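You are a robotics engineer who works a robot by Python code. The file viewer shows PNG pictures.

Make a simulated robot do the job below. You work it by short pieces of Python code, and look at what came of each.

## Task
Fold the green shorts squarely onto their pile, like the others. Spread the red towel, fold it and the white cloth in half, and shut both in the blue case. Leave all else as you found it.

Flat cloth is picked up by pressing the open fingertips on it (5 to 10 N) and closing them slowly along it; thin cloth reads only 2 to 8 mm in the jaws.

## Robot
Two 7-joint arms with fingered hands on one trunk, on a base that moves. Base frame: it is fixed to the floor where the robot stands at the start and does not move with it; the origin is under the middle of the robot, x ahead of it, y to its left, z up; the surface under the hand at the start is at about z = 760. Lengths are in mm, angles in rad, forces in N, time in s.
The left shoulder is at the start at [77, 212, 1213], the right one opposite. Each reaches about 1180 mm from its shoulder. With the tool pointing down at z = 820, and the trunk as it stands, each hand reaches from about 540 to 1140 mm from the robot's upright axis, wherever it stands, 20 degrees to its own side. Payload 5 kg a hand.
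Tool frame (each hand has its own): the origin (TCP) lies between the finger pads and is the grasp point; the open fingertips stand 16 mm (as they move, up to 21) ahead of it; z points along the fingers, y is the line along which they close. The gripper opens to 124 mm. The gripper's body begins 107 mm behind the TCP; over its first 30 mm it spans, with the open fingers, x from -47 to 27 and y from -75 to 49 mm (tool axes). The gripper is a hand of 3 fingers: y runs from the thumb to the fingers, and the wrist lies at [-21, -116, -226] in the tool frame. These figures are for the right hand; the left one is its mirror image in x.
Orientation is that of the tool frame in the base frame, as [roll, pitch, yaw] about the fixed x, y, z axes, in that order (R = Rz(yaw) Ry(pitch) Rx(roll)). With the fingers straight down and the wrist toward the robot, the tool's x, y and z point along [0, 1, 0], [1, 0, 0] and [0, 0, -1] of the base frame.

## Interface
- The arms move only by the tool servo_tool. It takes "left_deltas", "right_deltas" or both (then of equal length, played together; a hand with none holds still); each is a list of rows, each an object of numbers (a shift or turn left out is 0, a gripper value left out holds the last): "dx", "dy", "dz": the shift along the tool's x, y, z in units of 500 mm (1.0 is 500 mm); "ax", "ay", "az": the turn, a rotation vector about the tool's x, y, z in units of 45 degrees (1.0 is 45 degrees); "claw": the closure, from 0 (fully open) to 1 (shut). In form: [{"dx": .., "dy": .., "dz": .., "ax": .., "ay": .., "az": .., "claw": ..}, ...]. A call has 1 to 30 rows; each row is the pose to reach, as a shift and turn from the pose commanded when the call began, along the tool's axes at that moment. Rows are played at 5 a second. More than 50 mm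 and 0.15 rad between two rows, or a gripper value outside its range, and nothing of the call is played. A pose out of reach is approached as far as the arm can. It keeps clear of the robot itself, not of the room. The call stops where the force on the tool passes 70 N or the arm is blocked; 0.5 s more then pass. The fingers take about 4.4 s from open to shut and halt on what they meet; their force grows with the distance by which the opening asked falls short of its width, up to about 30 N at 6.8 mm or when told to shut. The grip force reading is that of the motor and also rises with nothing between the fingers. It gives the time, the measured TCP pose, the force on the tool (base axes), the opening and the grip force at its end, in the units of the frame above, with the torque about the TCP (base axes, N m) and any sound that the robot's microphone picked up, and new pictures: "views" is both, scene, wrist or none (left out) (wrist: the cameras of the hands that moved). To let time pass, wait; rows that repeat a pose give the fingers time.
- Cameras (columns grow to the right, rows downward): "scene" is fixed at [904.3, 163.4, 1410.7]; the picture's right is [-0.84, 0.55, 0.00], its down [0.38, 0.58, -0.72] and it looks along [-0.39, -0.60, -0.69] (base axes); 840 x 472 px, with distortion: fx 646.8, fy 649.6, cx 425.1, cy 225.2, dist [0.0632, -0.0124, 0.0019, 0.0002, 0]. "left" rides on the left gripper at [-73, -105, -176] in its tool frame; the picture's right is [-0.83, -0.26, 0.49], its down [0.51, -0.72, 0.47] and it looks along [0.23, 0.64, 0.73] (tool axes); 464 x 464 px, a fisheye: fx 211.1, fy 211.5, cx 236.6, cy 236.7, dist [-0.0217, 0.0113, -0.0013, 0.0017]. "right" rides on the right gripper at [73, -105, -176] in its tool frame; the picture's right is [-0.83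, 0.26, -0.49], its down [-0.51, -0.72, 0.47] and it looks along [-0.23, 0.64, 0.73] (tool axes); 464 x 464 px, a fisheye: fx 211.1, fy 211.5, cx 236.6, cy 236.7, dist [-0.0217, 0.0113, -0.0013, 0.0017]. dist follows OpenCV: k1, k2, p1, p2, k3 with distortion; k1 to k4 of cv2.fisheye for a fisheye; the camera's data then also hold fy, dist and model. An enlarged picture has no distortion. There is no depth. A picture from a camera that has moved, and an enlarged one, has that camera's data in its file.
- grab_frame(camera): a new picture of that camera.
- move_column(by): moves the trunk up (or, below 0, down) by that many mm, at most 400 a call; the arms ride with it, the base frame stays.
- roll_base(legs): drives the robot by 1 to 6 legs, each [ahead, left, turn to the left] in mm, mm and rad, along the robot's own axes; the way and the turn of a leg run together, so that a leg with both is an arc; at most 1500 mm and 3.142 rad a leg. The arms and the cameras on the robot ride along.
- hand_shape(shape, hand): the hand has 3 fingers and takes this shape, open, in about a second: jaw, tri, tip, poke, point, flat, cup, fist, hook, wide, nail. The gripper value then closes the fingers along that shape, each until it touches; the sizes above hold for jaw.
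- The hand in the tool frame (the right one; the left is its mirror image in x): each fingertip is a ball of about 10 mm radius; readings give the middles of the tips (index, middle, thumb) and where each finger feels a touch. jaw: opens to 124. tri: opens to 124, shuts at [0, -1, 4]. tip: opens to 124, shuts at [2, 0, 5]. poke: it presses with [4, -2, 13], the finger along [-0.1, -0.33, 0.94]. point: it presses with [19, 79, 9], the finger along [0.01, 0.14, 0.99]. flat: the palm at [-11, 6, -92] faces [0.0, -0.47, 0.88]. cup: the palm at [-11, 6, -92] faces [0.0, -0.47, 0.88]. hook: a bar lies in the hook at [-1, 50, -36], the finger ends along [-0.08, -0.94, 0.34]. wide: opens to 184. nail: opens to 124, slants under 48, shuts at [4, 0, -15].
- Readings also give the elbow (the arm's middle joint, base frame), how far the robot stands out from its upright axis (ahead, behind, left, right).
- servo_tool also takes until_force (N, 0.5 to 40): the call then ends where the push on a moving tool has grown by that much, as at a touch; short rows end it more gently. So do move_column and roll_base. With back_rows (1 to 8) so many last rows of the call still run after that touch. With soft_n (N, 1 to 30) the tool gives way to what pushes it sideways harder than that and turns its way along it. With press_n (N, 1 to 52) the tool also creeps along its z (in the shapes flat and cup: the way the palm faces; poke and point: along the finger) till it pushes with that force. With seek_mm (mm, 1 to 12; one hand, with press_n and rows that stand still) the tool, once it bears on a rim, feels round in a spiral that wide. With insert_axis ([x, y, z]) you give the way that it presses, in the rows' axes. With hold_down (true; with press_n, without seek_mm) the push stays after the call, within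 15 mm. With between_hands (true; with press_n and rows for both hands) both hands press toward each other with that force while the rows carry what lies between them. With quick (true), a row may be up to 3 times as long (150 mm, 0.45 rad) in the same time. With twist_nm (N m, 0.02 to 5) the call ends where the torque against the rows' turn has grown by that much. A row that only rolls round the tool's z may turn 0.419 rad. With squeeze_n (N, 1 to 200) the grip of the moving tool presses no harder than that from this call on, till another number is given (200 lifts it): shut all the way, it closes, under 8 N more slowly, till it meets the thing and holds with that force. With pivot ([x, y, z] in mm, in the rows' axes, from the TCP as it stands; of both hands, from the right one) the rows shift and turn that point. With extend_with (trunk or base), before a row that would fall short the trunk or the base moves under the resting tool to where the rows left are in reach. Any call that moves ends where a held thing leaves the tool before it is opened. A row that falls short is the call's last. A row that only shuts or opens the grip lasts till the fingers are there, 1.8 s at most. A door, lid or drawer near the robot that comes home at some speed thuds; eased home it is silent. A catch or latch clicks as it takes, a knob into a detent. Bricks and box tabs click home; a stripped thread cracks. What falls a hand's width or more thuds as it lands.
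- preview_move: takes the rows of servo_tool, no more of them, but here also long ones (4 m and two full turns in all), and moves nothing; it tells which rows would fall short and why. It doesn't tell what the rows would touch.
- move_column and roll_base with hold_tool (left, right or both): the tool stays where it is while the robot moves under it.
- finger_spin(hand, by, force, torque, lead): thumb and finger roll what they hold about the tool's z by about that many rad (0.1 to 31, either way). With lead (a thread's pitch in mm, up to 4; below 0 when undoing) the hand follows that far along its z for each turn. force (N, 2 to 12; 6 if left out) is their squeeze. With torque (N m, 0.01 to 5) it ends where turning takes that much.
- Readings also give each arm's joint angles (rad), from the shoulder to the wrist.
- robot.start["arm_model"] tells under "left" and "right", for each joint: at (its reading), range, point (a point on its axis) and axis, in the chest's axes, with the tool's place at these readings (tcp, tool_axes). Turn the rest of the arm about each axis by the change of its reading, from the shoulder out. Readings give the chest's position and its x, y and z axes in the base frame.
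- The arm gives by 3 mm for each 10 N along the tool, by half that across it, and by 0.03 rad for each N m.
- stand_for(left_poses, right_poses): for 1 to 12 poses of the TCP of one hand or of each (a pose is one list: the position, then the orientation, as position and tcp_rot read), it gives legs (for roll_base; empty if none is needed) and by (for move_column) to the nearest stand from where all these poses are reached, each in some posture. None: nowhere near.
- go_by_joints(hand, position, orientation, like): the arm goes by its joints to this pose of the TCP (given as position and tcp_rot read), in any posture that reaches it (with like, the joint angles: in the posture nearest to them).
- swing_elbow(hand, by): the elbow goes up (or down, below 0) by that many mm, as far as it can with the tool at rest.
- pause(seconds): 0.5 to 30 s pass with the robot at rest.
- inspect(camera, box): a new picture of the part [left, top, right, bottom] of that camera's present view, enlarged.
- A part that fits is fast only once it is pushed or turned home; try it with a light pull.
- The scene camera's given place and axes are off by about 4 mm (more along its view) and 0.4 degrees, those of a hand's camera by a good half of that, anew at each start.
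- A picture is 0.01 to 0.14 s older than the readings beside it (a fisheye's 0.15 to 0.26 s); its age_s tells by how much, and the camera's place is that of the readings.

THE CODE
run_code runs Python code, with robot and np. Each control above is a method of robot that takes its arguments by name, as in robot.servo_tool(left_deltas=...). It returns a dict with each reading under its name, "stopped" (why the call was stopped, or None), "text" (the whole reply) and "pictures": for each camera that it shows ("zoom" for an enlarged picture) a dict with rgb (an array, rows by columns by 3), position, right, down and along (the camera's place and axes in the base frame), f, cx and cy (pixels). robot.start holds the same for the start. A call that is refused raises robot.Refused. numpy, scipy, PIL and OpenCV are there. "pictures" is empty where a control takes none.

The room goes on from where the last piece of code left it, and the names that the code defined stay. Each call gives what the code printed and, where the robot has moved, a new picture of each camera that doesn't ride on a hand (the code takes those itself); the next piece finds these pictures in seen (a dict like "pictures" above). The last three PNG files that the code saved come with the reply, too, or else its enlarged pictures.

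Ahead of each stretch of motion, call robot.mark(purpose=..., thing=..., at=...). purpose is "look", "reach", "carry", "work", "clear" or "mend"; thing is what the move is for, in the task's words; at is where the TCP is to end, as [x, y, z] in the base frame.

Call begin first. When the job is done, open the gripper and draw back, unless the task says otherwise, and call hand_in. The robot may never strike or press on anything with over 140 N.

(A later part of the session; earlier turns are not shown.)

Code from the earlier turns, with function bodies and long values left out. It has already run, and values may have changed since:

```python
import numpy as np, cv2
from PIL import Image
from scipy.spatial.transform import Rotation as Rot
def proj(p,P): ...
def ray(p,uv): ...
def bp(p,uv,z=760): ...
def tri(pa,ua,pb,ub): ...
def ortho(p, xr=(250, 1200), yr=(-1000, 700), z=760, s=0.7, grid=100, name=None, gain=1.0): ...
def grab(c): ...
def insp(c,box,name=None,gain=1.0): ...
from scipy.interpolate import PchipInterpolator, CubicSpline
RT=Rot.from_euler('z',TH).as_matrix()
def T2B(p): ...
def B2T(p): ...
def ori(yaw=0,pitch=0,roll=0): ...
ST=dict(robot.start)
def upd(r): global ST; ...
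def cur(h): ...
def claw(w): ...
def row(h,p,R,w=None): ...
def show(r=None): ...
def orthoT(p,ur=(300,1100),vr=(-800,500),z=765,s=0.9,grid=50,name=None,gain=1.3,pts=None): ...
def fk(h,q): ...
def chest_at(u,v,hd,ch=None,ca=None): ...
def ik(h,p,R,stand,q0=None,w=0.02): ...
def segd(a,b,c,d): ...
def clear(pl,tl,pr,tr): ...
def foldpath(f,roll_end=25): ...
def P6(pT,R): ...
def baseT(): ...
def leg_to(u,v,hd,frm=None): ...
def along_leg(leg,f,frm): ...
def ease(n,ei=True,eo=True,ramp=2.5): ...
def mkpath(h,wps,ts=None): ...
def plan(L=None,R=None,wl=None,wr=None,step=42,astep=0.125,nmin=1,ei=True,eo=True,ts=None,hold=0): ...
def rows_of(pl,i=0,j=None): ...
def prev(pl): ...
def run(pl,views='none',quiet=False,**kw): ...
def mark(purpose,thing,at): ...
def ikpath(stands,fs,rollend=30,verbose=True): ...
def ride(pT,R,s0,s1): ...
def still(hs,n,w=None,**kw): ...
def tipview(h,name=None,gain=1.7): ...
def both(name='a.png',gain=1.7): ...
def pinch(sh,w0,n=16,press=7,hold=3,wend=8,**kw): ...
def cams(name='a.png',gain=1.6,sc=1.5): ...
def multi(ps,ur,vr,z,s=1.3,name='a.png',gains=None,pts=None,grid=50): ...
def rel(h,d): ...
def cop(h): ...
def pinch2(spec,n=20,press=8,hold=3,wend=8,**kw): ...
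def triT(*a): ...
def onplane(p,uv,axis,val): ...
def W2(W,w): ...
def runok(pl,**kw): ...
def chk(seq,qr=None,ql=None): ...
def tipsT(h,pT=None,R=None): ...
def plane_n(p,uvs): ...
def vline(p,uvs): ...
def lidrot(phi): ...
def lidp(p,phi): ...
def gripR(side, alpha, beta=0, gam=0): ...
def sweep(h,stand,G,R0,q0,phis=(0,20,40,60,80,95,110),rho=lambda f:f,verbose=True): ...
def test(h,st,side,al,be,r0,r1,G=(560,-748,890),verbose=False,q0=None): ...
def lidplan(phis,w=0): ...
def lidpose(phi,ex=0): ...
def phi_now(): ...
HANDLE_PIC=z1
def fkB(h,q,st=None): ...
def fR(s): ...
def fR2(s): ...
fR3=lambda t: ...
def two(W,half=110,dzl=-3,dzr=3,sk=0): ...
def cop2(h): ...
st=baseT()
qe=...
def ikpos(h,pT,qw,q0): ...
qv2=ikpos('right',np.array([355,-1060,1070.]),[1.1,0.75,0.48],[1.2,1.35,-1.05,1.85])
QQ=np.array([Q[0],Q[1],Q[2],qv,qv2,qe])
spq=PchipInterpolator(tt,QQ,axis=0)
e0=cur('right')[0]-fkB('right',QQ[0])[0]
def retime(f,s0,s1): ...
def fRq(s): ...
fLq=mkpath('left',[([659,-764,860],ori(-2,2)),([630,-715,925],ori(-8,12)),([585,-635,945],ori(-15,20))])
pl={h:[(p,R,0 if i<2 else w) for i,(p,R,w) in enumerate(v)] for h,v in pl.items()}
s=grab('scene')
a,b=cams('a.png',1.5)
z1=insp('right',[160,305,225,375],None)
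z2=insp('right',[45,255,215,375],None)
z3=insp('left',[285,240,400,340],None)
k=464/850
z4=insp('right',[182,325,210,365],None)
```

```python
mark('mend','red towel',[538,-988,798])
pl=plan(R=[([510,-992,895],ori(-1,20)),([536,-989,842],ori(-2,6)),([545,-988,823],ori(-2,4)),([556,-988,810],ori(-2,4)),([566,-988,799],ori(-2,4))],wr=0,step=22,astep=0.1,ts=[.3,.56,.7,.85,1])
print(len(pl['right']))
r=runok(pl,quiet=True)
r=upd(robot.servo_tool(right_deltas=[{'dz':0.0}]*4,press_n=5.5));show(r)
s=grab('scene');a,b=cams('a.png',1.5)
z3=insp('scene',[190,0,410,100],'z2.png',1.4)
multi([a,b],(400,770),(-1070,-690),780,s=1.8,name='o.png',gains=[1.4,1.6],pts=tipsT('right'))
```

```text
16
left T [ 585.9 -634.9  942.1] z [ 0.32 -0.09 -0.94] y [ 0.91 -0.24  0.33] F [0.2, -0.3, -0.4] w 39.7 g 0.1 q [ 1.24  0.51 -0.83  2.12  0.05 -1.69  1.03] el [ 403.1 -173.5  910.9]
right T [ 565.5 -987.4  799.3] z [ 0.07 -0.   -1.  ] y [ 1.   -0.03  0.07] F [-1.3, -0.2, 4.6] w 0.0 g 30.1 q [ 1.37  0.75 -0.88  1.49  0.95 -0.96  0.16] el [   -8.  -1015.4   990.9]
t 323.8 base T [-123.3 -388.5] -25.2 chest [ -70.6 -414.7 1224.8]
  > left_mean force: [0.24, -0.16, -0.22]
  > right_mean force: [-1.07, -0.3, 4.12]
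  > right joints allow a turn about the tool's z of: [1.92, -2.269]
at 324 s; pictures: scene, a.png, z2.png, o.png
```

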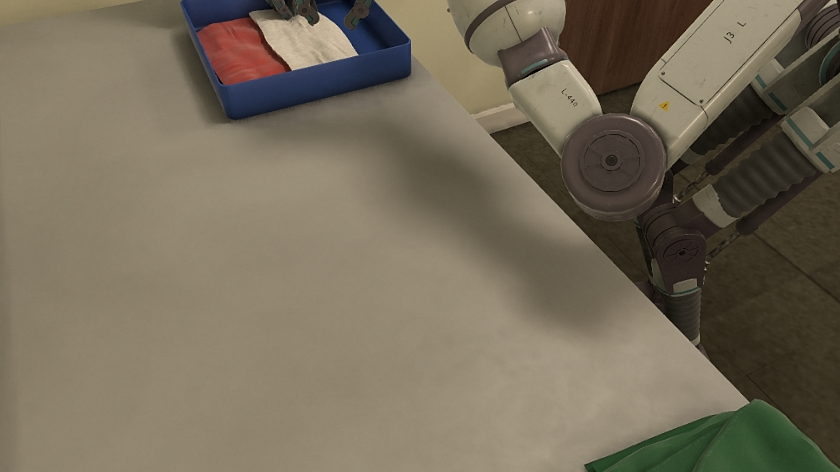

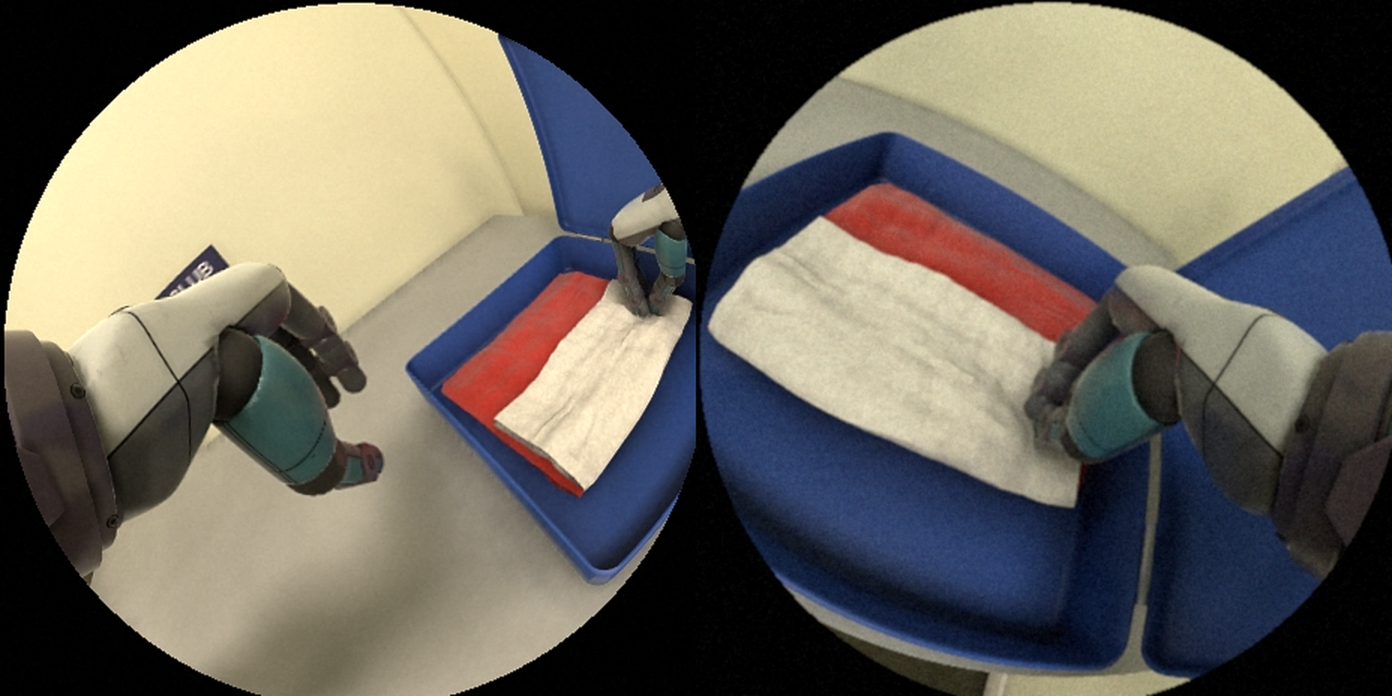

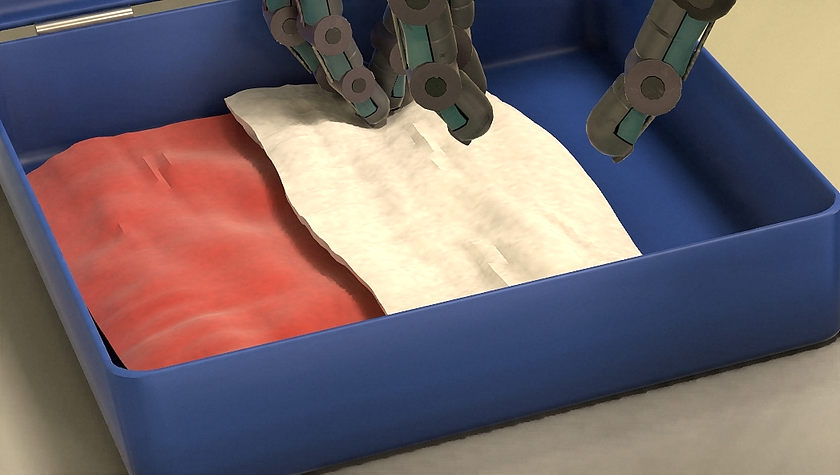

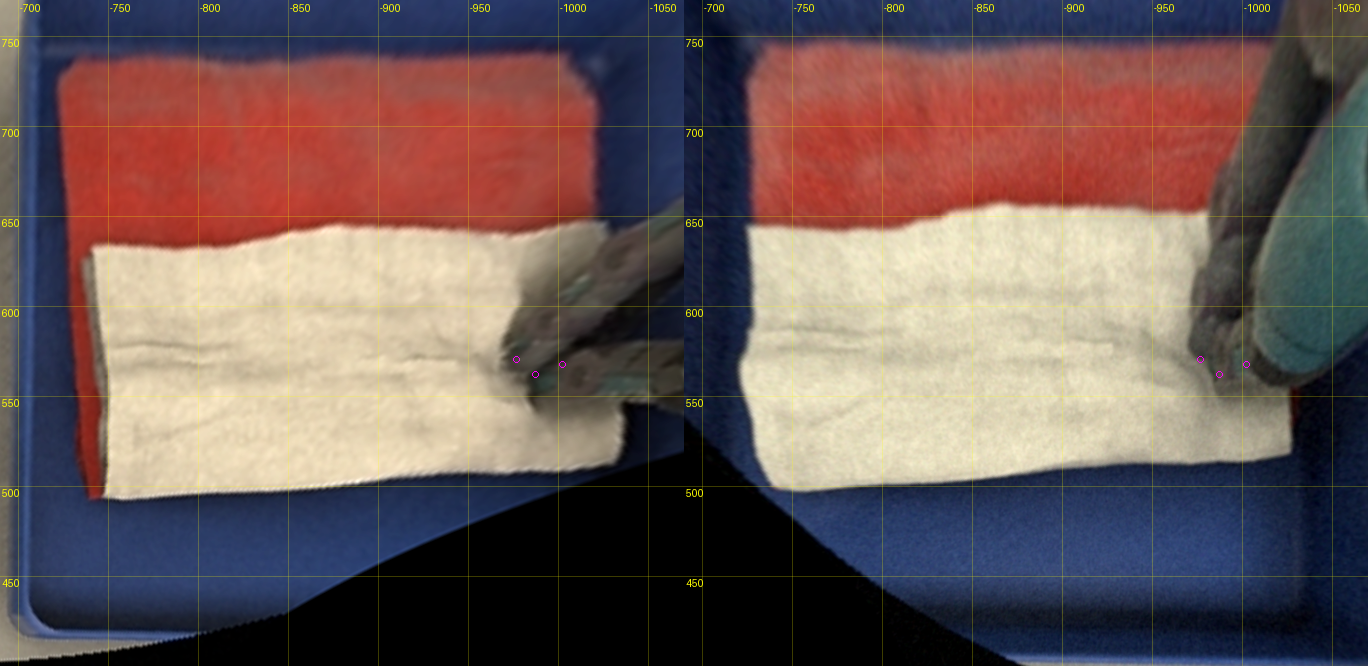

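```python
ff=ease(8)
r=upd(robot.servo_tool(right_deltas=[{'dy':float(-30*f/500),'dz':float(-2*f/500)} for f in ff],press_n=5.5));show(r)
s=grab('scene');a,b=cams('a.png',1.5)
z3=insp('scene',[190,0,410,100],'z2.png',1.4)
multi([a,b],(400,770),(-1070,-690),780,s=1.8,name='o.png',gains=[1.4,1.6],pts=tipsT('right'))
```

```text
left T [ 586.1 -634.8  942. ] z [ 0.32 -0.09 -0.94] y [ 0.91 -0.24  0.33] F [0.1, -0.2, -0.1] w 39.7 g 0.1 q [ 1.24  0.51 -0.83  2.12  0.05 -1.69  1.03] el [ 403.1 -173.5  910.9]
right T [ 537.1 -985.2  798.2] z [ 0.07 -0.   -1.  ] y [ 1.   -0.03  0.07] F [2.3, -0.7, 5.5] w 0.0 g 29.6 q [ 1.32  0.8  -0.87  1.57  0.95 -0.96  0.19] el [  -36.5 -1023.6   991. ]
t 325.9 base T [-123.3 -388.6] -25.2 chest [ -70.4 -414.6 1224.8]
  > right joints allow a turn about the tool's z of: [2.793, -2.967]
at 326 s; pictures: scene, a.png, z2.png, o.png
```

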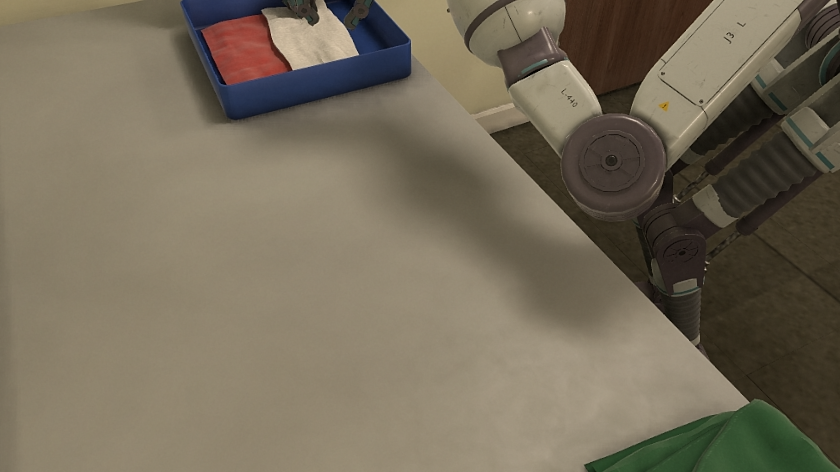

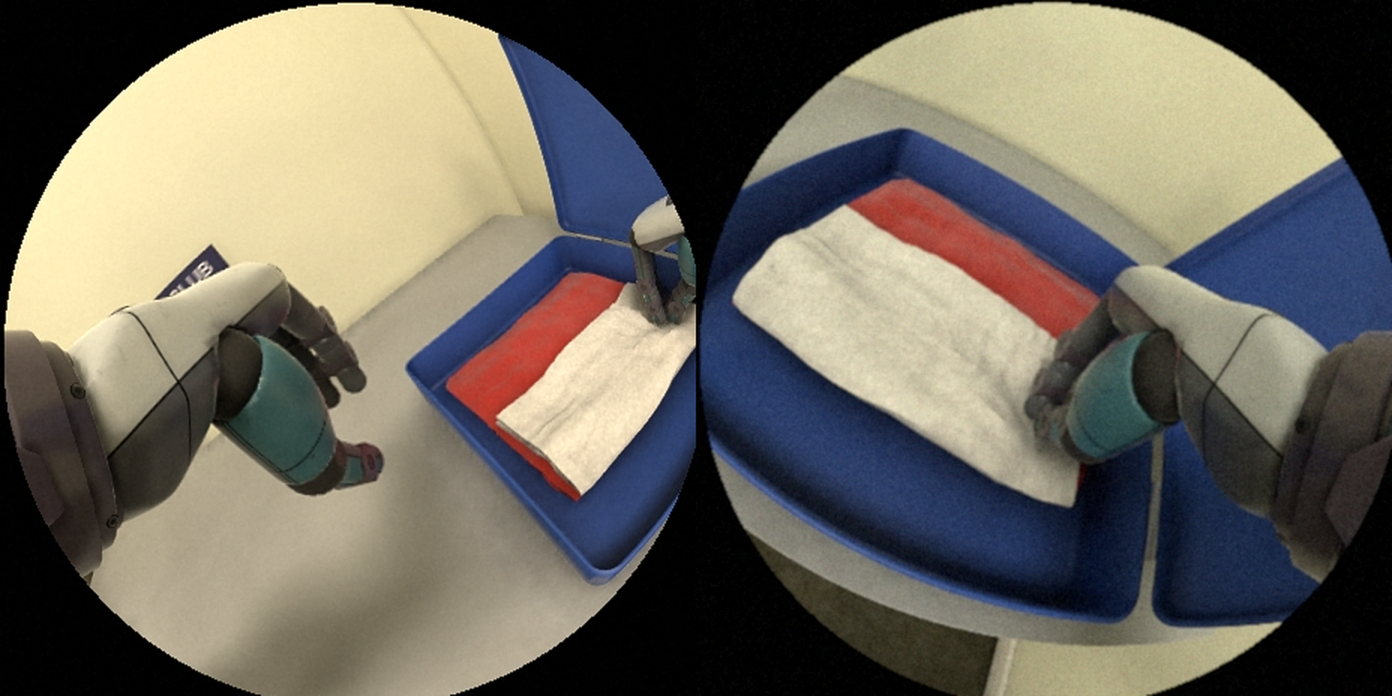

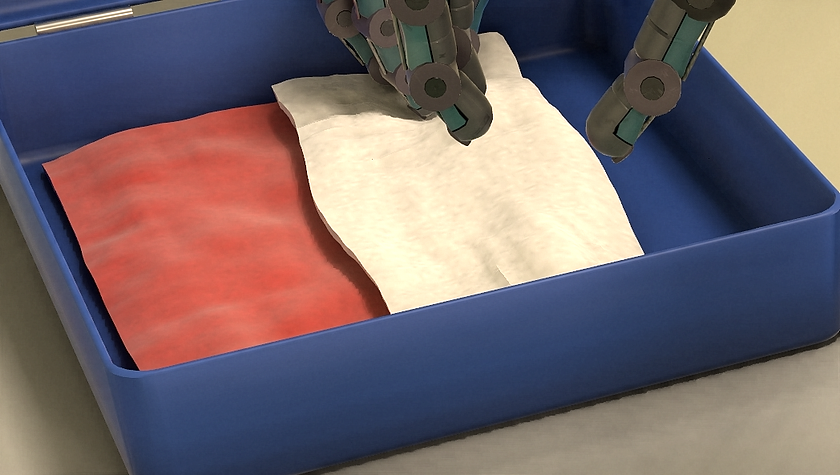

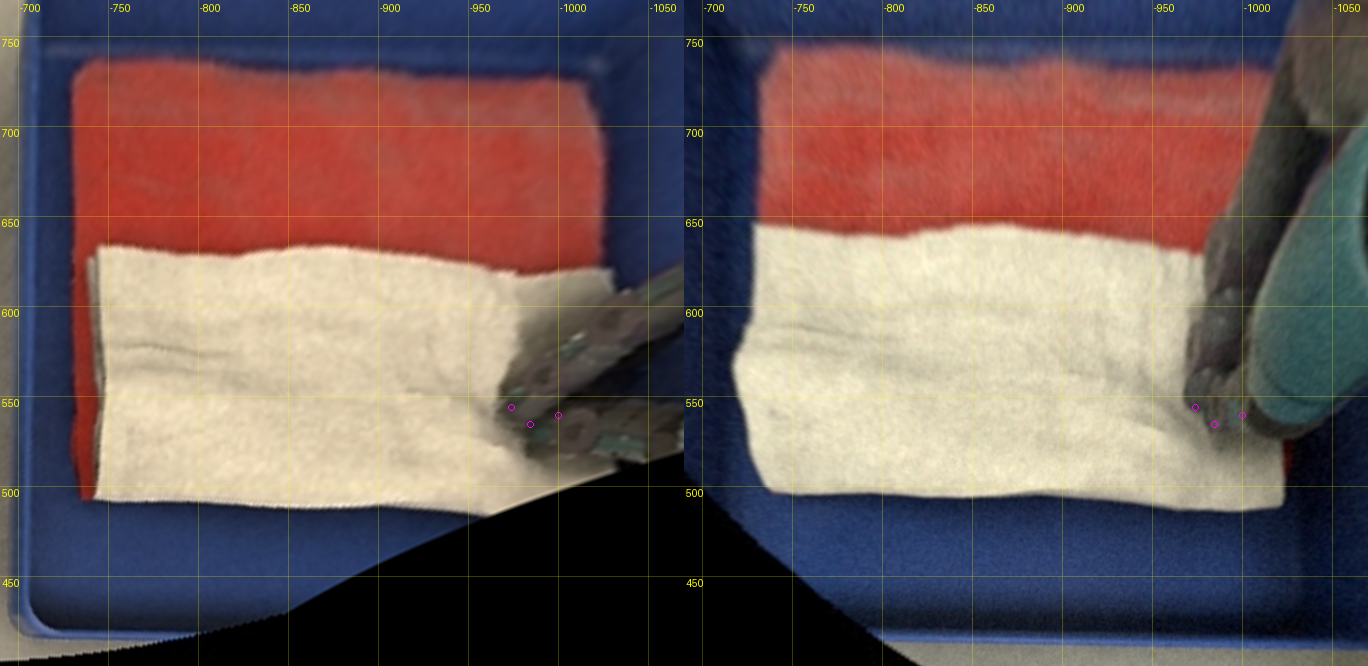

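```python
q0=np.array(ST['right_joint angles'])
q1,e,an,pts=ik('right',T2B([535,-985,860]),ori(-2,8),st,q0)
q2,e,an,pts=ik('right',T2B([500,-990,925]),ori(0,26),st,q1);print(np.round(q1,2),np.round(q2,2))
qv=ikpos('right',np.array([420,-1002,995.]),[1.12,0.15,0.28],[1.1,1.3,-.85,1.95])
QQ=np.array([q0,q1,q2,qv,qv2,qe]);tt=[0,.13,.32,.62,.85,1]
spq=PchipInterpolator(tt,QQ,axis=0);e0=cur('right')[0]-fkB('right',QQ[0])[0]
for s_ in np.linspace(0,1,11):
    p,R=fRq(s_);print(round(s_,2),np.round(B2T(p)),np.round(R[:,2]@RT,2),np.round(R[:,1]@RT,2),np.round(B2T(p+R@[-37,50,-60])))
pl=plan(R=retime(fRq,0,.5),wr=44,step=40)
pl={h:[(p,R,0 if i<2 else w) for i,(p,R,w) in enumerate(v)] for h,v in pl.items()}
mark('clear','red towel and white cloth',B2T(fRq(.5)[0]))
r=runok(pl)
s=grab('scene');a,b=cams('a.png',1.5)
multi([s,a,b],(400,770),(-1070,-690),776,s=1.45,name='o.png',gains=[1.3,1.5,1.7])
z3=insp('scene',[190,0,410,100]);z1=insp('right',[60,220,230,380])
Image.fromarray(np.hstack([np.array(Image.fromarray(np.clip(z3['rgb']*1.3,0,255).astype(np.uint8)).resize((1061,600))),np.array(Image.fromarray(np.clip(z1['rgb']*1.7,0,255).astype(np.uint8)).resize((600,600)))])).save('z2.png')
```

```text
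[ 1.35  0.85 -0.83  1.66  0.96 -0.97  0.22] [ 1.18  1.02 -0.69  1.86  0.93 -0.66  0.27]
0.0 [ 537. -985.  798.] [ 0.07 -0.   -1.  ] [ 1.   -0.03  0.07] [  582. -1024.   861.]
0.1 [ 538. -986.  850.] [ 0.12 -0.   -0.99] [ 0.99 -0.03  0.12] [  579. -1024.   916.]
0.2 [ 524. -989.  892.] [ 0.23 -0.   -0.97] [ 0.97 -0.03  0.23] [  558. -1027.   961.]
0.3 [ 503. -990.  923.] [ 0.41  0.   -0.91] [ 0.91 -0.01  0.41] [  524. -1028.   998.]
0.4 [ 482. -995.  945.] [ 0.54  0.02 -0.84] [0.84 0.03 0.54] [  494. -1032.  1023.]
0.5 [ 453. -994.  966.] [ 0.65  0.1  -0.75] [0.76 0.03 0.65] [  455. -1035.  1042.]
0.6 [  425. -1001.   991.] [ 0.76  0.15 -0.64] [0.64 0.01 0.77] [  416. -1046.  1064.]
0.7 [  398. -1018.  1017.] [ 0.84  0.19 -0.51] [ 0.52 -0.02  0.86] [  379. -1066.  1086.]
0.8 [  366. -1046.  1047.] [ 0.9   0.24 -0.35] [ 0.38 -0.08  0.92] [  338. -1100.  1108.]
0.9 [  351. -1079.  1092.] [ 0.95  0.26 -0.15] [ 0.19 -0.12  0.97] [  312. -1136.  1144.]
1.0 [  362. -1130.  1100.] [0.97 0.24 0.07] [-0.02 -0.17  0.98] [  312. -1188.  1139.]
left T [ 586.4 -635.   941.9] z [ 0.32 -0.09 -0.94] y [ 0.91 -0.24  0.33] F [0.3, -0.2, -0.4] w 39.7 g 0.1 q [ 1.24  0.51 -0.83  2.12  0.05 -1.7   1.03] el [ 403.1 -173.5  910.9]
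right T [ 452.5 -995.6  962.6] z [ 0.65  0.1  -0.76] y [0.76 0.02 0.65] F [0.8, 1.1, -0.6] w 43.0 g 0.1 q [ 1.02  1.2  -0.65  1.93  1.13 -0.24  0.17] el [ -222.3 -1061.1  1060. ]
t 328.1 base T [-123.2 -388.4] -25.2 chest [ -70.2 -415.  1224.4]
  > right joints allow a turn about the tool's z of: [2.094, 0.0]
at 328 s; pictures: scene, a.png, o.png, z2.png
```

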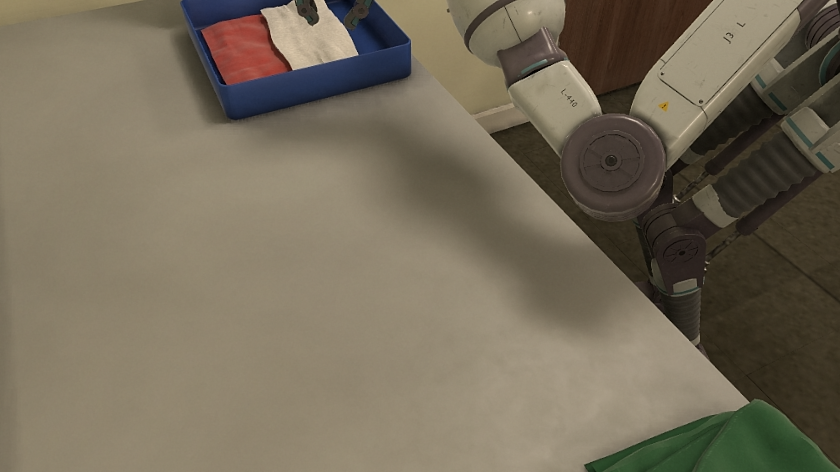

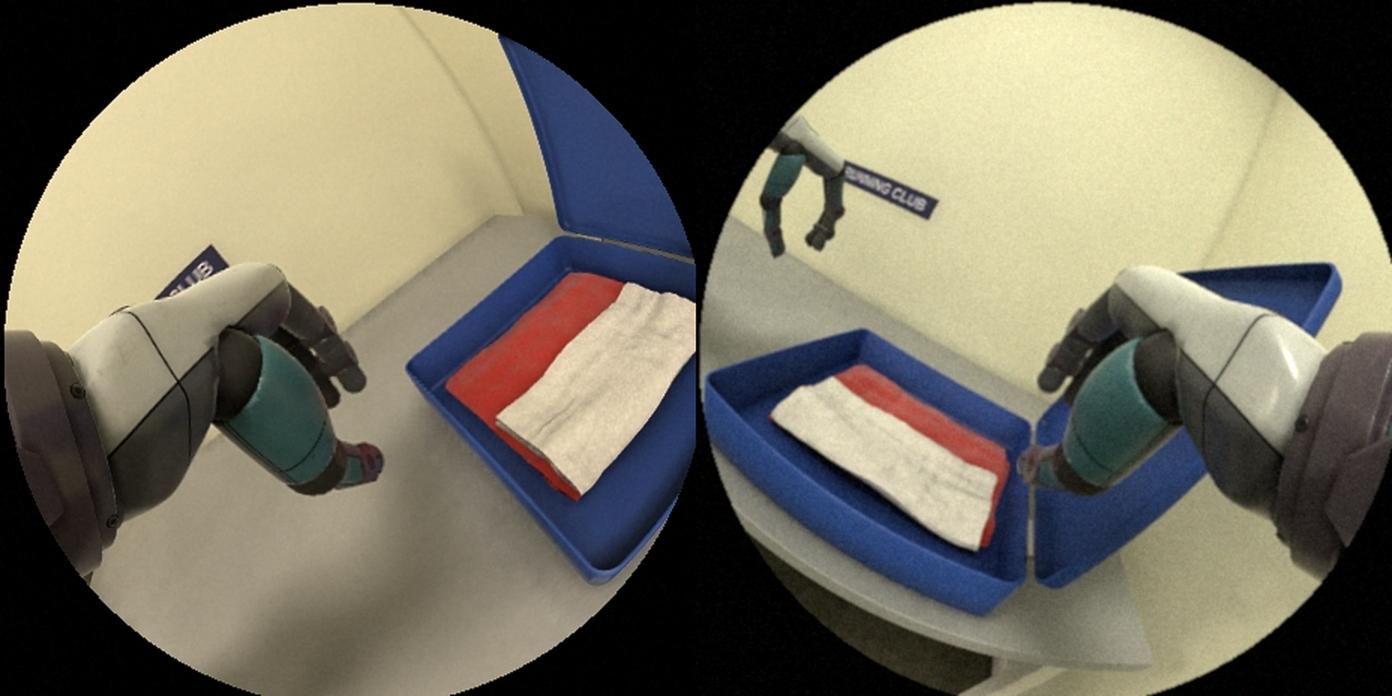

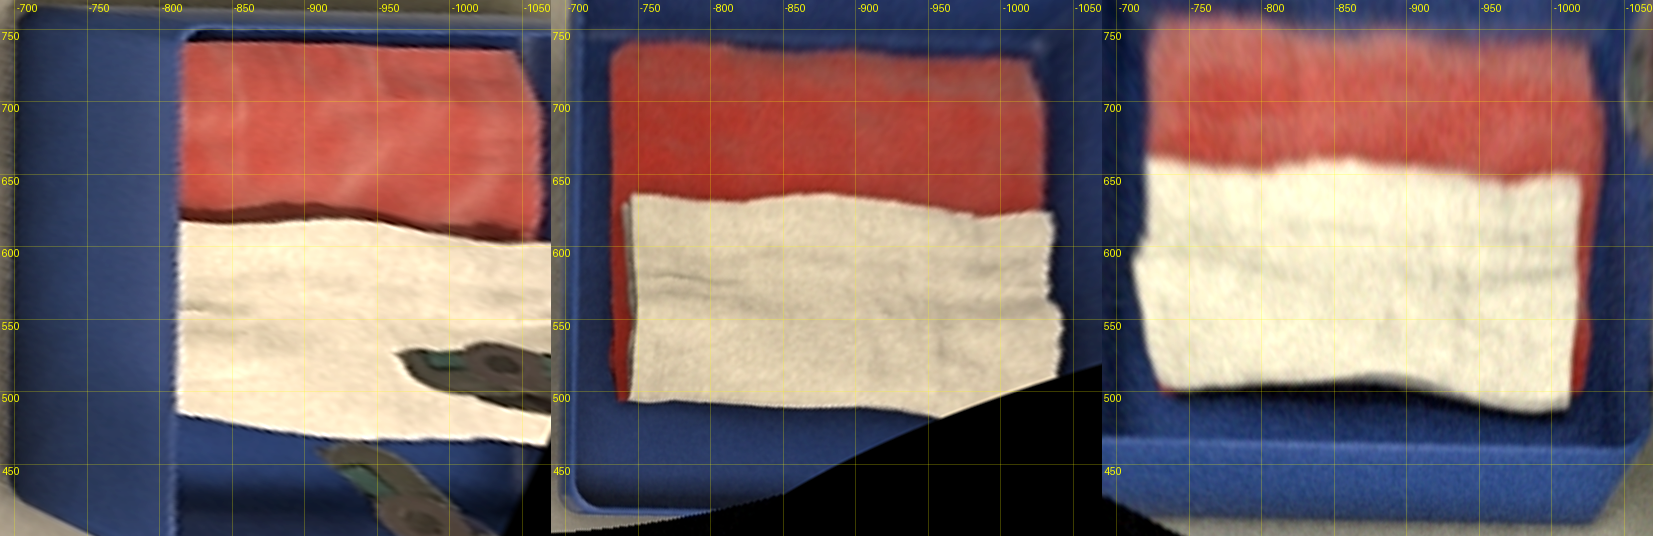

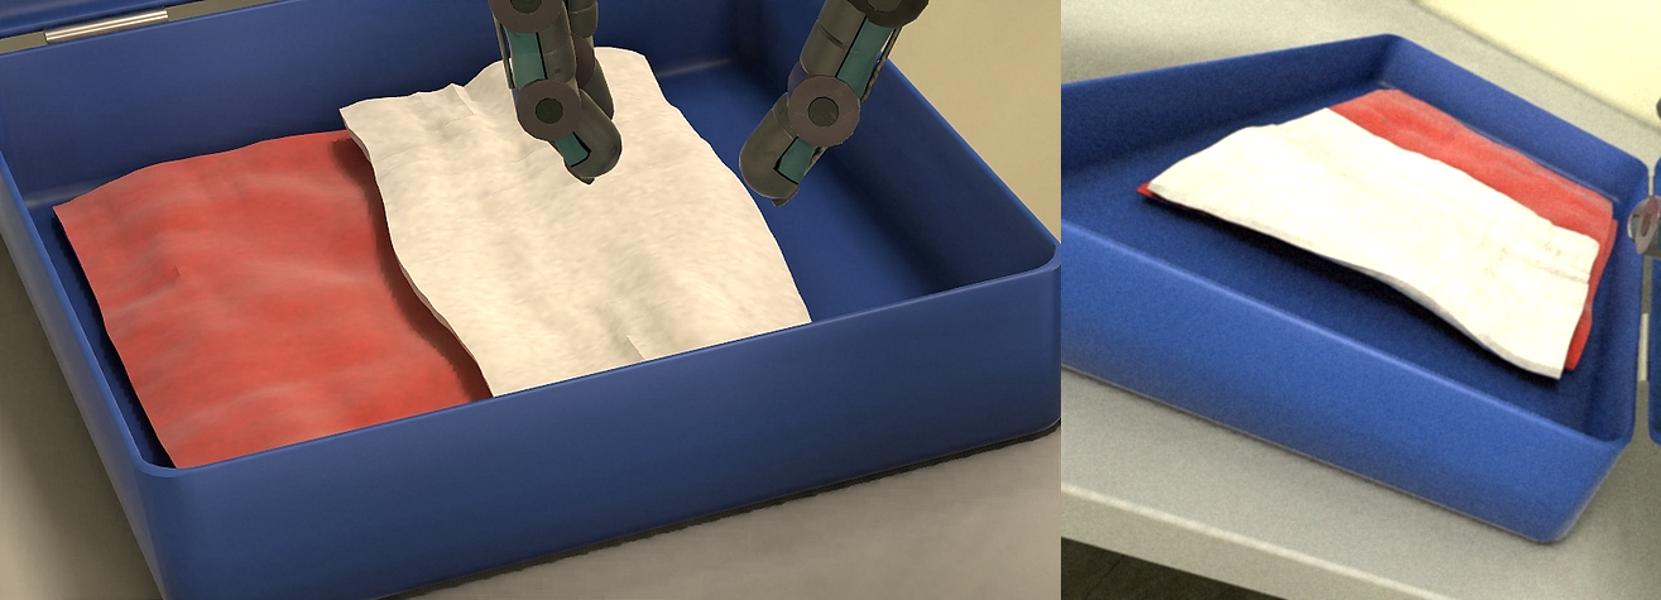

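```python
RH=RT@lidrot(102.5)@gripR(1,22,0);zh=(RT.T@RH)[:,2];print(np.round(zh,2))
Gh=np.array([553,-1166.5,1115.5]);Gp=Gh-62*zh;print(Gp)
q0=np.array(ST['right_joint angles'])
qa,e,an,pts=ik('right',T2B([385,-1180,1106]),RH,st,qe);qp,e,an,pts=ik('right',T2B(Gp),RH,st,qa)
qm_,e,an,pts=ik('right',T2B([440,-1192,1108]),RH,st,qa)
qv2b=qv2+np.array([-.08,-.05,.15,0,0,0,0]);qv2b=ikpos('right',np.array([358,-1060,1062.]),[1.15,0.72,0.4],qv2b)
QQ=np.array([q0,qv,qv2b,qe,qa,qm_,qp]);tt=[0,.13,.38,.58,.74,.87,1];print(np.round(QQ,2))
spq=PchipInterpolator(tt,QQ,axis=0);e0=cur('right')[0]-fkB('right',QQ[0])[0]
for s_ in np.linspace(0,1,15):
    p,R=fRq(s_);print(round(s_,2),np.round(B2T(p)),'idx',np.round(B2T(p+R@[18,33,12])),'cam',np.round(B2T(p+R@[73,-105,-176])))
fLq=mkpath('left',[([560,-500,955],ori(-30,24))])
pl=plan(L=fLq,R=retime(fRq,0,1),wl=40,wr=44,step=38,astep=0.13)
mark('reach','blue case',Gp)
r=runok(pl)
z1=insp('right',[130,200,300,370],'z1.png',1.8);a,b=cams('a.png',1.6)
```

```text
[0.93 0.37 0.08]
[  495.51460102 -1189.17506913  1110.4730582 ]
[[ 1.02  1.2  -0.65  1.93  1.13 -0.24  0.17]
 [ 1.09  1.36 -0.85  1.95  1.12  0.15  0.28]
 [ 1.06  1.48 -0.94  1.88  1.15  0.72  0.4 ]
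 [ 1.2   1.35 -1.05  1.62  1.11  1.07  0.54]
 [ 1.33  1.24 -1.09  1.35  0.93  1.13  0.88]
 [ 1.42  1.12 -1.11  1.22  0.86  1.1   0.94]
 [ 1.5   1.01 -1.14  1.1   0.82  1.07  0.96]]
0.0 [ 452. -996.  963.] idx [ 484. -976.  976.] cam [ 253. -943. 1032.]
0.07 [ 435. -999.  982.] idx [ 464. -979.  999.] cam [ 228. -952. 1031.]
0.14 [  417. -1006.  1002.] idx [ 444. -986. 1023.] cam [ 205. -963. 1030.]
0.21 [  398. -1020.  1024.] idx [  423. -1001.  1048.] cam [ 185. -978. 1030.]
0.29 [  379. -1040.  1044.] idx [  401. -1022.  1072.] cam [ 166. -997. 1030.]
0.36 [  362. -1058.  1061.] idx [  381. -1041.  1091.] cam [  152. -1014.  1027.]
0.43 [  352. -1073.  1074.] idx [  368. -1057.  1106.] cam [  147. -1029.  1018.]
0.5 [  353. -1099.  1090.] idx [  364. -1084.  1125.] cam [  158. -1054.  1007.]
0.57 [  361. -1128.  1101.] idx [  367. -1113.  1137.] cam [  174. -1081.   999.]
0.64 [  368. -1154.  1104.] idx [  374. -1140.  1141.] cam [  182. -1114.   999.]
0.71 [  378. -1175.  1106.] idx [  383. -1161.  1143.] cam [  188. -1148.  1004.]
0.79 [  402. -1188.  1108.] idx [  406. -1174.  1144.] cam [  211. -1164.  1005.]
0.86 [  434. -1192.  1108.] idx [  439. -1178.  1145.] cam [  244. -1168.  1006.]
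0.93 [  465. -1193.  1109.] idx [  469. -1179.  1146.] cam [  275. -1168.  1007.]
1.0 [  496. -1189.  1110.] idx [  500. -1176.  1147.] cam [  305. -1165.  1008.]
left T [ 560.7 -499.7  953.6] z [ 0.36 -0.2  -0.91] y [ 0.79 -0.45  0.41] F [0.2, -0.3, -0.2] w 39.7 g 0.1 q [ 1.02  0.94 -0.64  2.39  0.28 -1.31  0.97] el [352.4  34.2 968.9]
right T [  495.5 -1188.2  1110.3] z [0.93 0.37 0.08] y [ 0.   -0.22  0.98] F [-0.1, 0.4, -0.7] w 43.0 g 0.2 q [ 1.45  1.   -1.06  1.1   0.76  1.05  0.98] el [  -91.  -1065.   1060.8]
t 331.7 base T [-123.3 -388.5] -25.2 chest [ -69.9 -415.1 1223.9]
  > left joints allow a turn about the tool's z of: [4.363, -0.873]
  > right joints allow a turn about the tool's z of: [1.222, -4.189]
at 332 s; pictures: scene, z1.png, a.png
```

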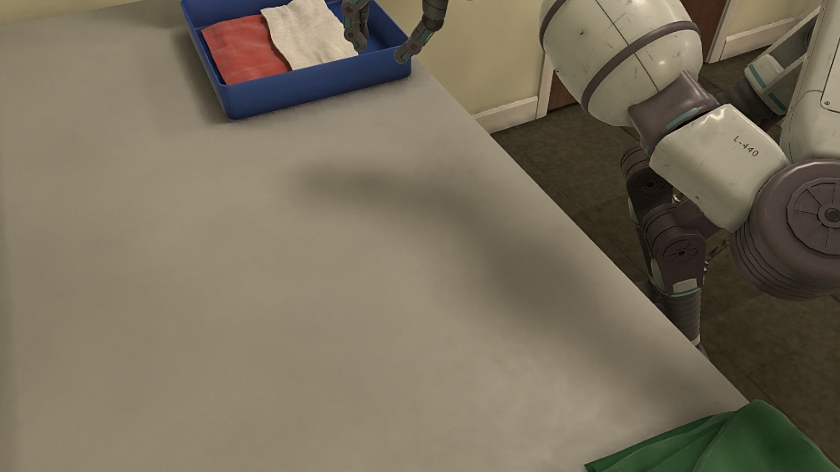

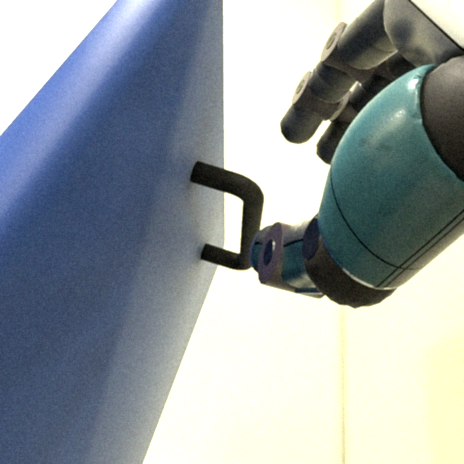

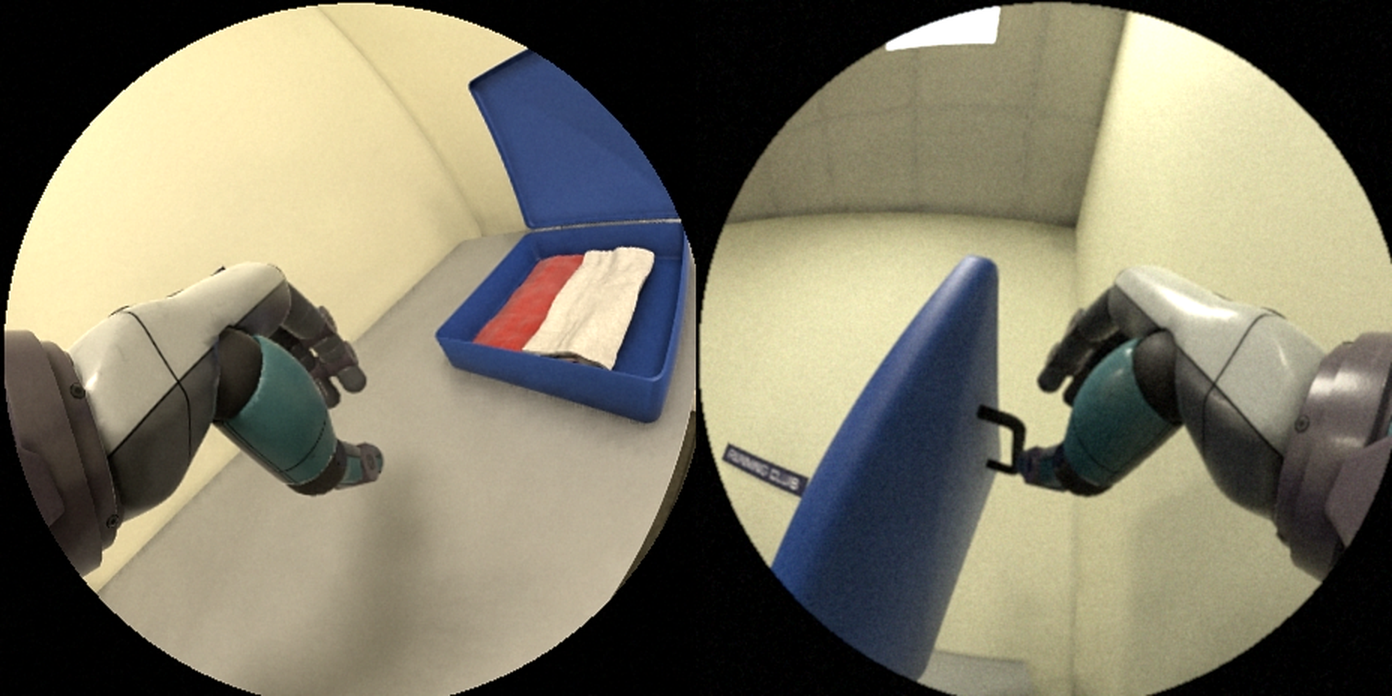

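```python
for nm,p1,p2 in[('near foot',[168,95],[194,171]),('near corner',[243,112],[252,193]),('far foot',[188,212],[204,252]),('far corner',[241,217],[245,262])]:
    print(nm,triT(HANDLE_PIC,[p1],z1,[p2]))
for u0 in(521,526,531):
    print(u0,onplane(z1,[[194,171],[252,193]],0,u0)[:,1:],onplane(z1,[[204,252],[245,262]],0,u0+120)[:,1:])
```

```text
near foot (array([  523.9, -1134.1,  1124.4]), 0.6)
near corner (array([  522.3, -1165.7,  1114.7]), 1.1)
far foot (array([  634.4, -1137.5,  1120.3]), 1.7)
far corner (array([  630.5, -1168.2,  1114.8]), 0.3)
521 [[-1134.8  1122.8]
 [-1166.2  1114. ]] [[-1137.8  1122.5]
 [-1168.2  1118.3]]
526 [[-1134.1  1125.4]
 [-1166.3  1116.4]] [[-1137.4  1124.2]
 [-1168.2  1119.9]]
531 [[-1133.4  1128.1]
 [-1166.3  1118.9]] [[-1137.   1125.9]
 [-1168.3  1121.5]]
at 332 s; pictures: none, as the robot has not moved
```

```python
RH=RT@Rot.from_euler('z',-1,degrees=True).as_matrix()@lidrot(101)@gripR(1,22,0)
Gh=np.array([550,-1166.3,1115.5])
mark('reach','blue case',Gh)
pl=plan(R=[(Gh,RH)],wr=40,step=20)
r=runok(pl,quiet=True)
r=upd(robot.servo_tool(right_deltas=[{'claw':1.0},{'claw':1.0}]));show(r)
print(ST['right_fingertips'],ST['right_touch'])
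z1=insp('right',[130,200,300,370],'z1.png',1.8)
```

```text
left T [ 560.7 -500.2  953.7] z [ 0.36 -0.2  -0.91] y [ 0.79 -0.45  0.41] F [0.2, -0.2, -0.1] w 39.7 g 0.1 q [ 1.02  0.94 -0.64  2.39  0.28 -1.31  0.97] el [352.4  34.2 968.9]
right T [  550.7 -1167.   1114.9] z [0.93 0.35 0.07] y [-0.   -0.2   0.98] F [1.1, -0.5, -0.7] w 2.5 g 20.7 q [ 1.49  0.91 -1.05  1.06  0.73  1.    0.94] el [  -48.  -1055.3  1051.8]
t 335.9 base T [-123.3 -388.6] -25.2 chest [ -69.5 -415.4 1223.9]
  > left_mean force: [0.19, -0.27, -0.08]
  > right_mean force: [0.19, 0.36, -0.34]
  > right_touch: [[2.9, 6.5, -1.1], [-10.9, 9.5, 8.1], [-1.6, -2.3, 1.5]]
  > right joints allow a turn about the tool's z of: [1.047, -4.014]
[[7.5, 6.8, 4.3], [-14.7, 12.1, 4.9], [0.8, -9.2, 2.5]] [[2.9, 6.5, -1.1], [-10.9, 9.5, 8.1], [-1.6, -2.3, 1.5]]
at 336 s; pictures: scene, z1.png
```

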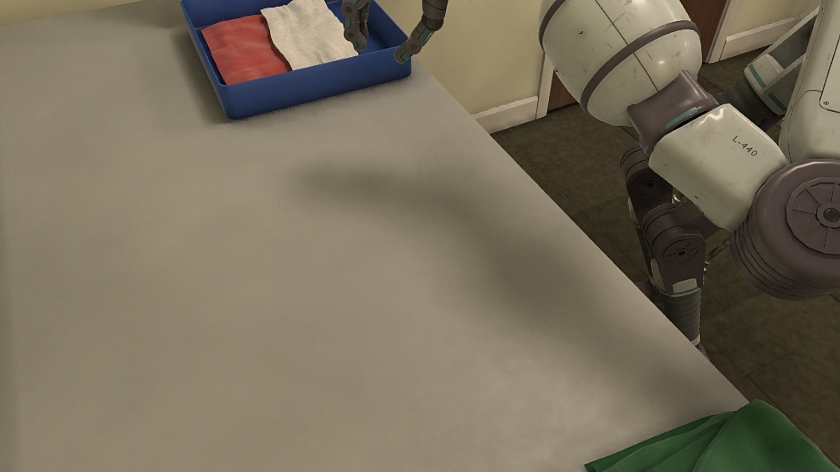

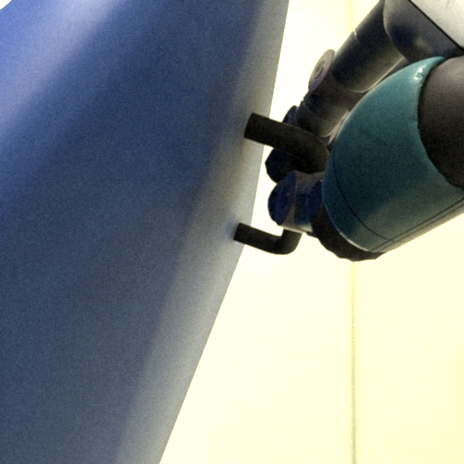

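```python
G2=B2T(cur('right')[0]).astype(float);RG2=RT.T@cur('right')[1];Hh=np.array([550,-1054.3,829]);axh=np.array([np.cos(np.radians(-1)),np.sin(np.radians(-1)),0])
def lp2(phi):
    Rr=Rot.from_rotvec(axh*np.radians(phi-100.7)).as_matrix();return T2B(Hh+Rr@(G2-Hh)),RT@Rr@RG2
print(B2T(lp2(0)[0]))
ph=100.7+(5-100.7)*ease(23,ramp=3.5)
pl={'right':[(*lp2(f),0) for f in ph]}
mark('work','blue case',B2T(lp2(0)[0]))
r=runok(pl)
print(ST['right_fingertips'],ST['right_touch'],ST['right_moment'])
a,b=cams('a.png',1.6);z2=insp('scene',[170,0,500,186],'z2.png',1.5)
```

```text
[ 557.9 -752.5  886.6]
left T [ 560.5 -500.3  953.8] z [ 0.36 -0.2  -0.91] y [ 0.79 -0.45  0.41] F [0.1, -0.3, -0.3] w 39.7 g 0.1 q [ 1.02  0.94 -0.65  2.39  0.28 -1.31  0.97] el [352.4  34.2 968.9]
right T [ 556.9 -759.8  911.7] z [ 0.93  0.02 -0.36] y [0.01 1.   0.1 ] F [0.8, -0.3, -3.4] w 2.3 g 29.8 q [ 1.77  0.94 -1.64  1.87 -0.26  0.15  0.26] el [  -31.  -1070.5  1118.1]
t 341.0 base T [-123.3 -388.6] -25.2 chest [ -69.7 -415.4 1224.2]
  > right_touch: [[2.9, 5.8, -3.1], [-11.3, 9.0, 9.6], [-2.9, -1.3, 1.5]]
  > right joints allow a turn about the tool's z of: [5.061, -0.873]
[[8.9, 6.4, 3.0], [-16.2, 15.2, 4.6], [0.4, -7.8, 3.2]] [[2.9, 5.8, -3.1], [-11.3, 9.0, 9.6], [-2.9, -1.3, 1.5]] [-0.06, -0.32, -0.15]
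at 341 s; pictures: scene, a.png, z2.png
```

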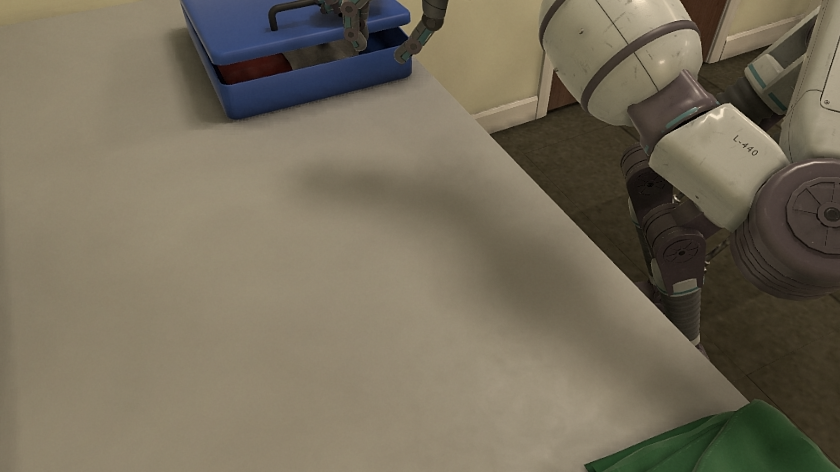

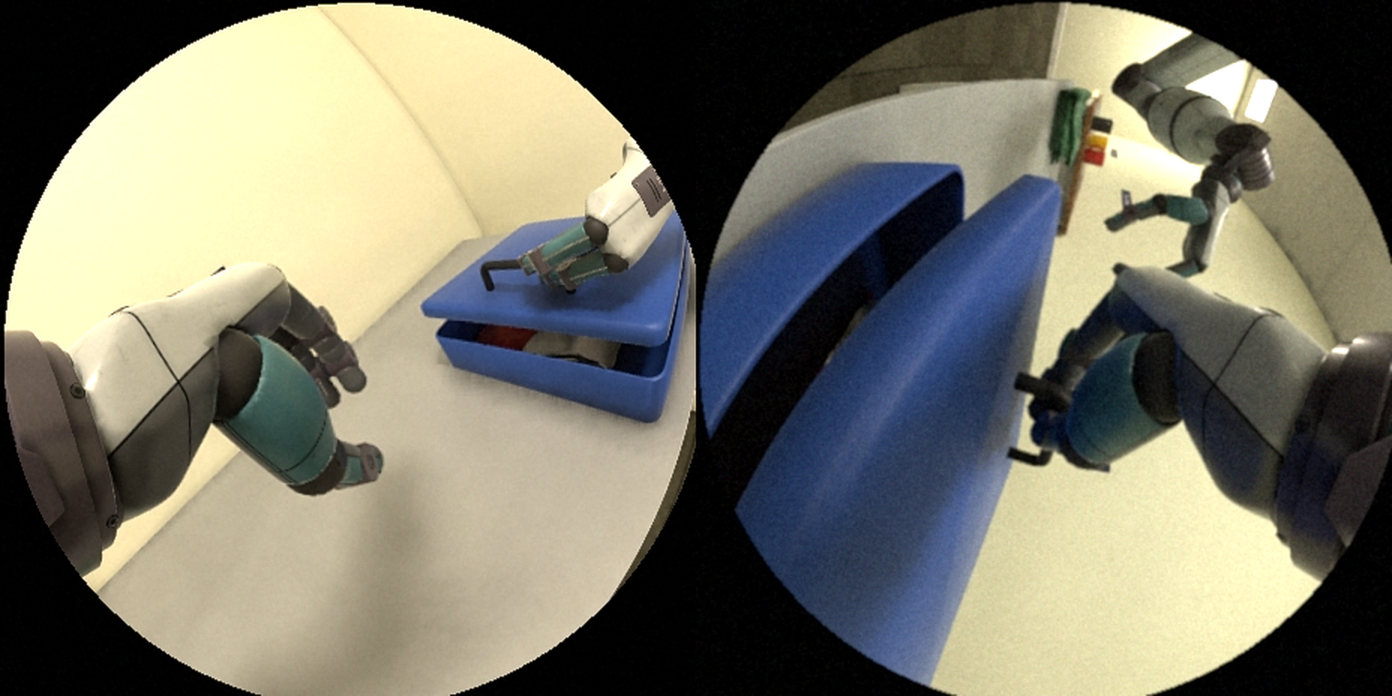

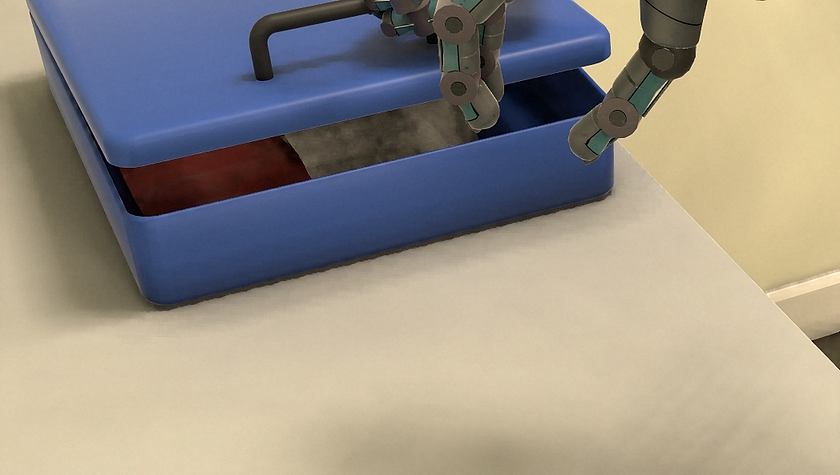

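```python
ph=[4.2,3.3,2.5,1.8,1.2,.7,.2,-.3,-.8,-1.3,-1.8,-2.3,-2.8]
pl={'right':[(*lp2(f),0) for f in ph]}
r=run(pl,until_force=20)
print([l for l in r['text'].split('\n') if 'sound' in l or 'click' in l or 'thud' in l])
print(ST['right_fingertips'],ST['right_touch'])
a,b=cams('a.png',1.6);z2=insp('scene',[180,20,300,110],'z2.png',1.9)
```

```text
left T [ 559.3 -500.   954.5] z [ 0.36 -0.2  -0.91] y [ 0.79 -0.45  0.41] F [0.3, -0.3, -0.3] w 39.7 g 0.0 q [ 1.02  0.94 -0.65  2.39  0.28 -1.31  0.97] el [352.4  34.2 968.9]
right T [ 558.4 -750.8  880.7] z [ 0.93 -0.03 -0.36] y [ 0.02  1.   -0.04] F [0.7, -4.1, 15.6] w 2.1 g 30.0 q [ 1.84  0.89 -1.77  1.88 -0.32  0.05  0.24] el [   -8.3 -1066.8  1132.1]
t 344.1 base T [-123.3 -388.6] -25.2 chest [ -71.4 -414.9 1224.6]
  > right_touch: [[11.9, 8.9, -20.7], [-12.4, 7.8, 6.6], [-0.5, -2.1, 2.1]]
  > right joints allow a turn about the tool's z of: [2.443, -0.698]
  > heard: click
['heard: click']
[[8.7, 4.1, 2.8], [-15.9, 12.9, 3.1], [0.6, -7.8, 3.1]] [[11.9, 8.9, -20.7], [-12.4, 7.8, 6.6], [-0.5, -2.1, 2.1]]
at 344 s; pictures: scene, a.png, z2.png
```

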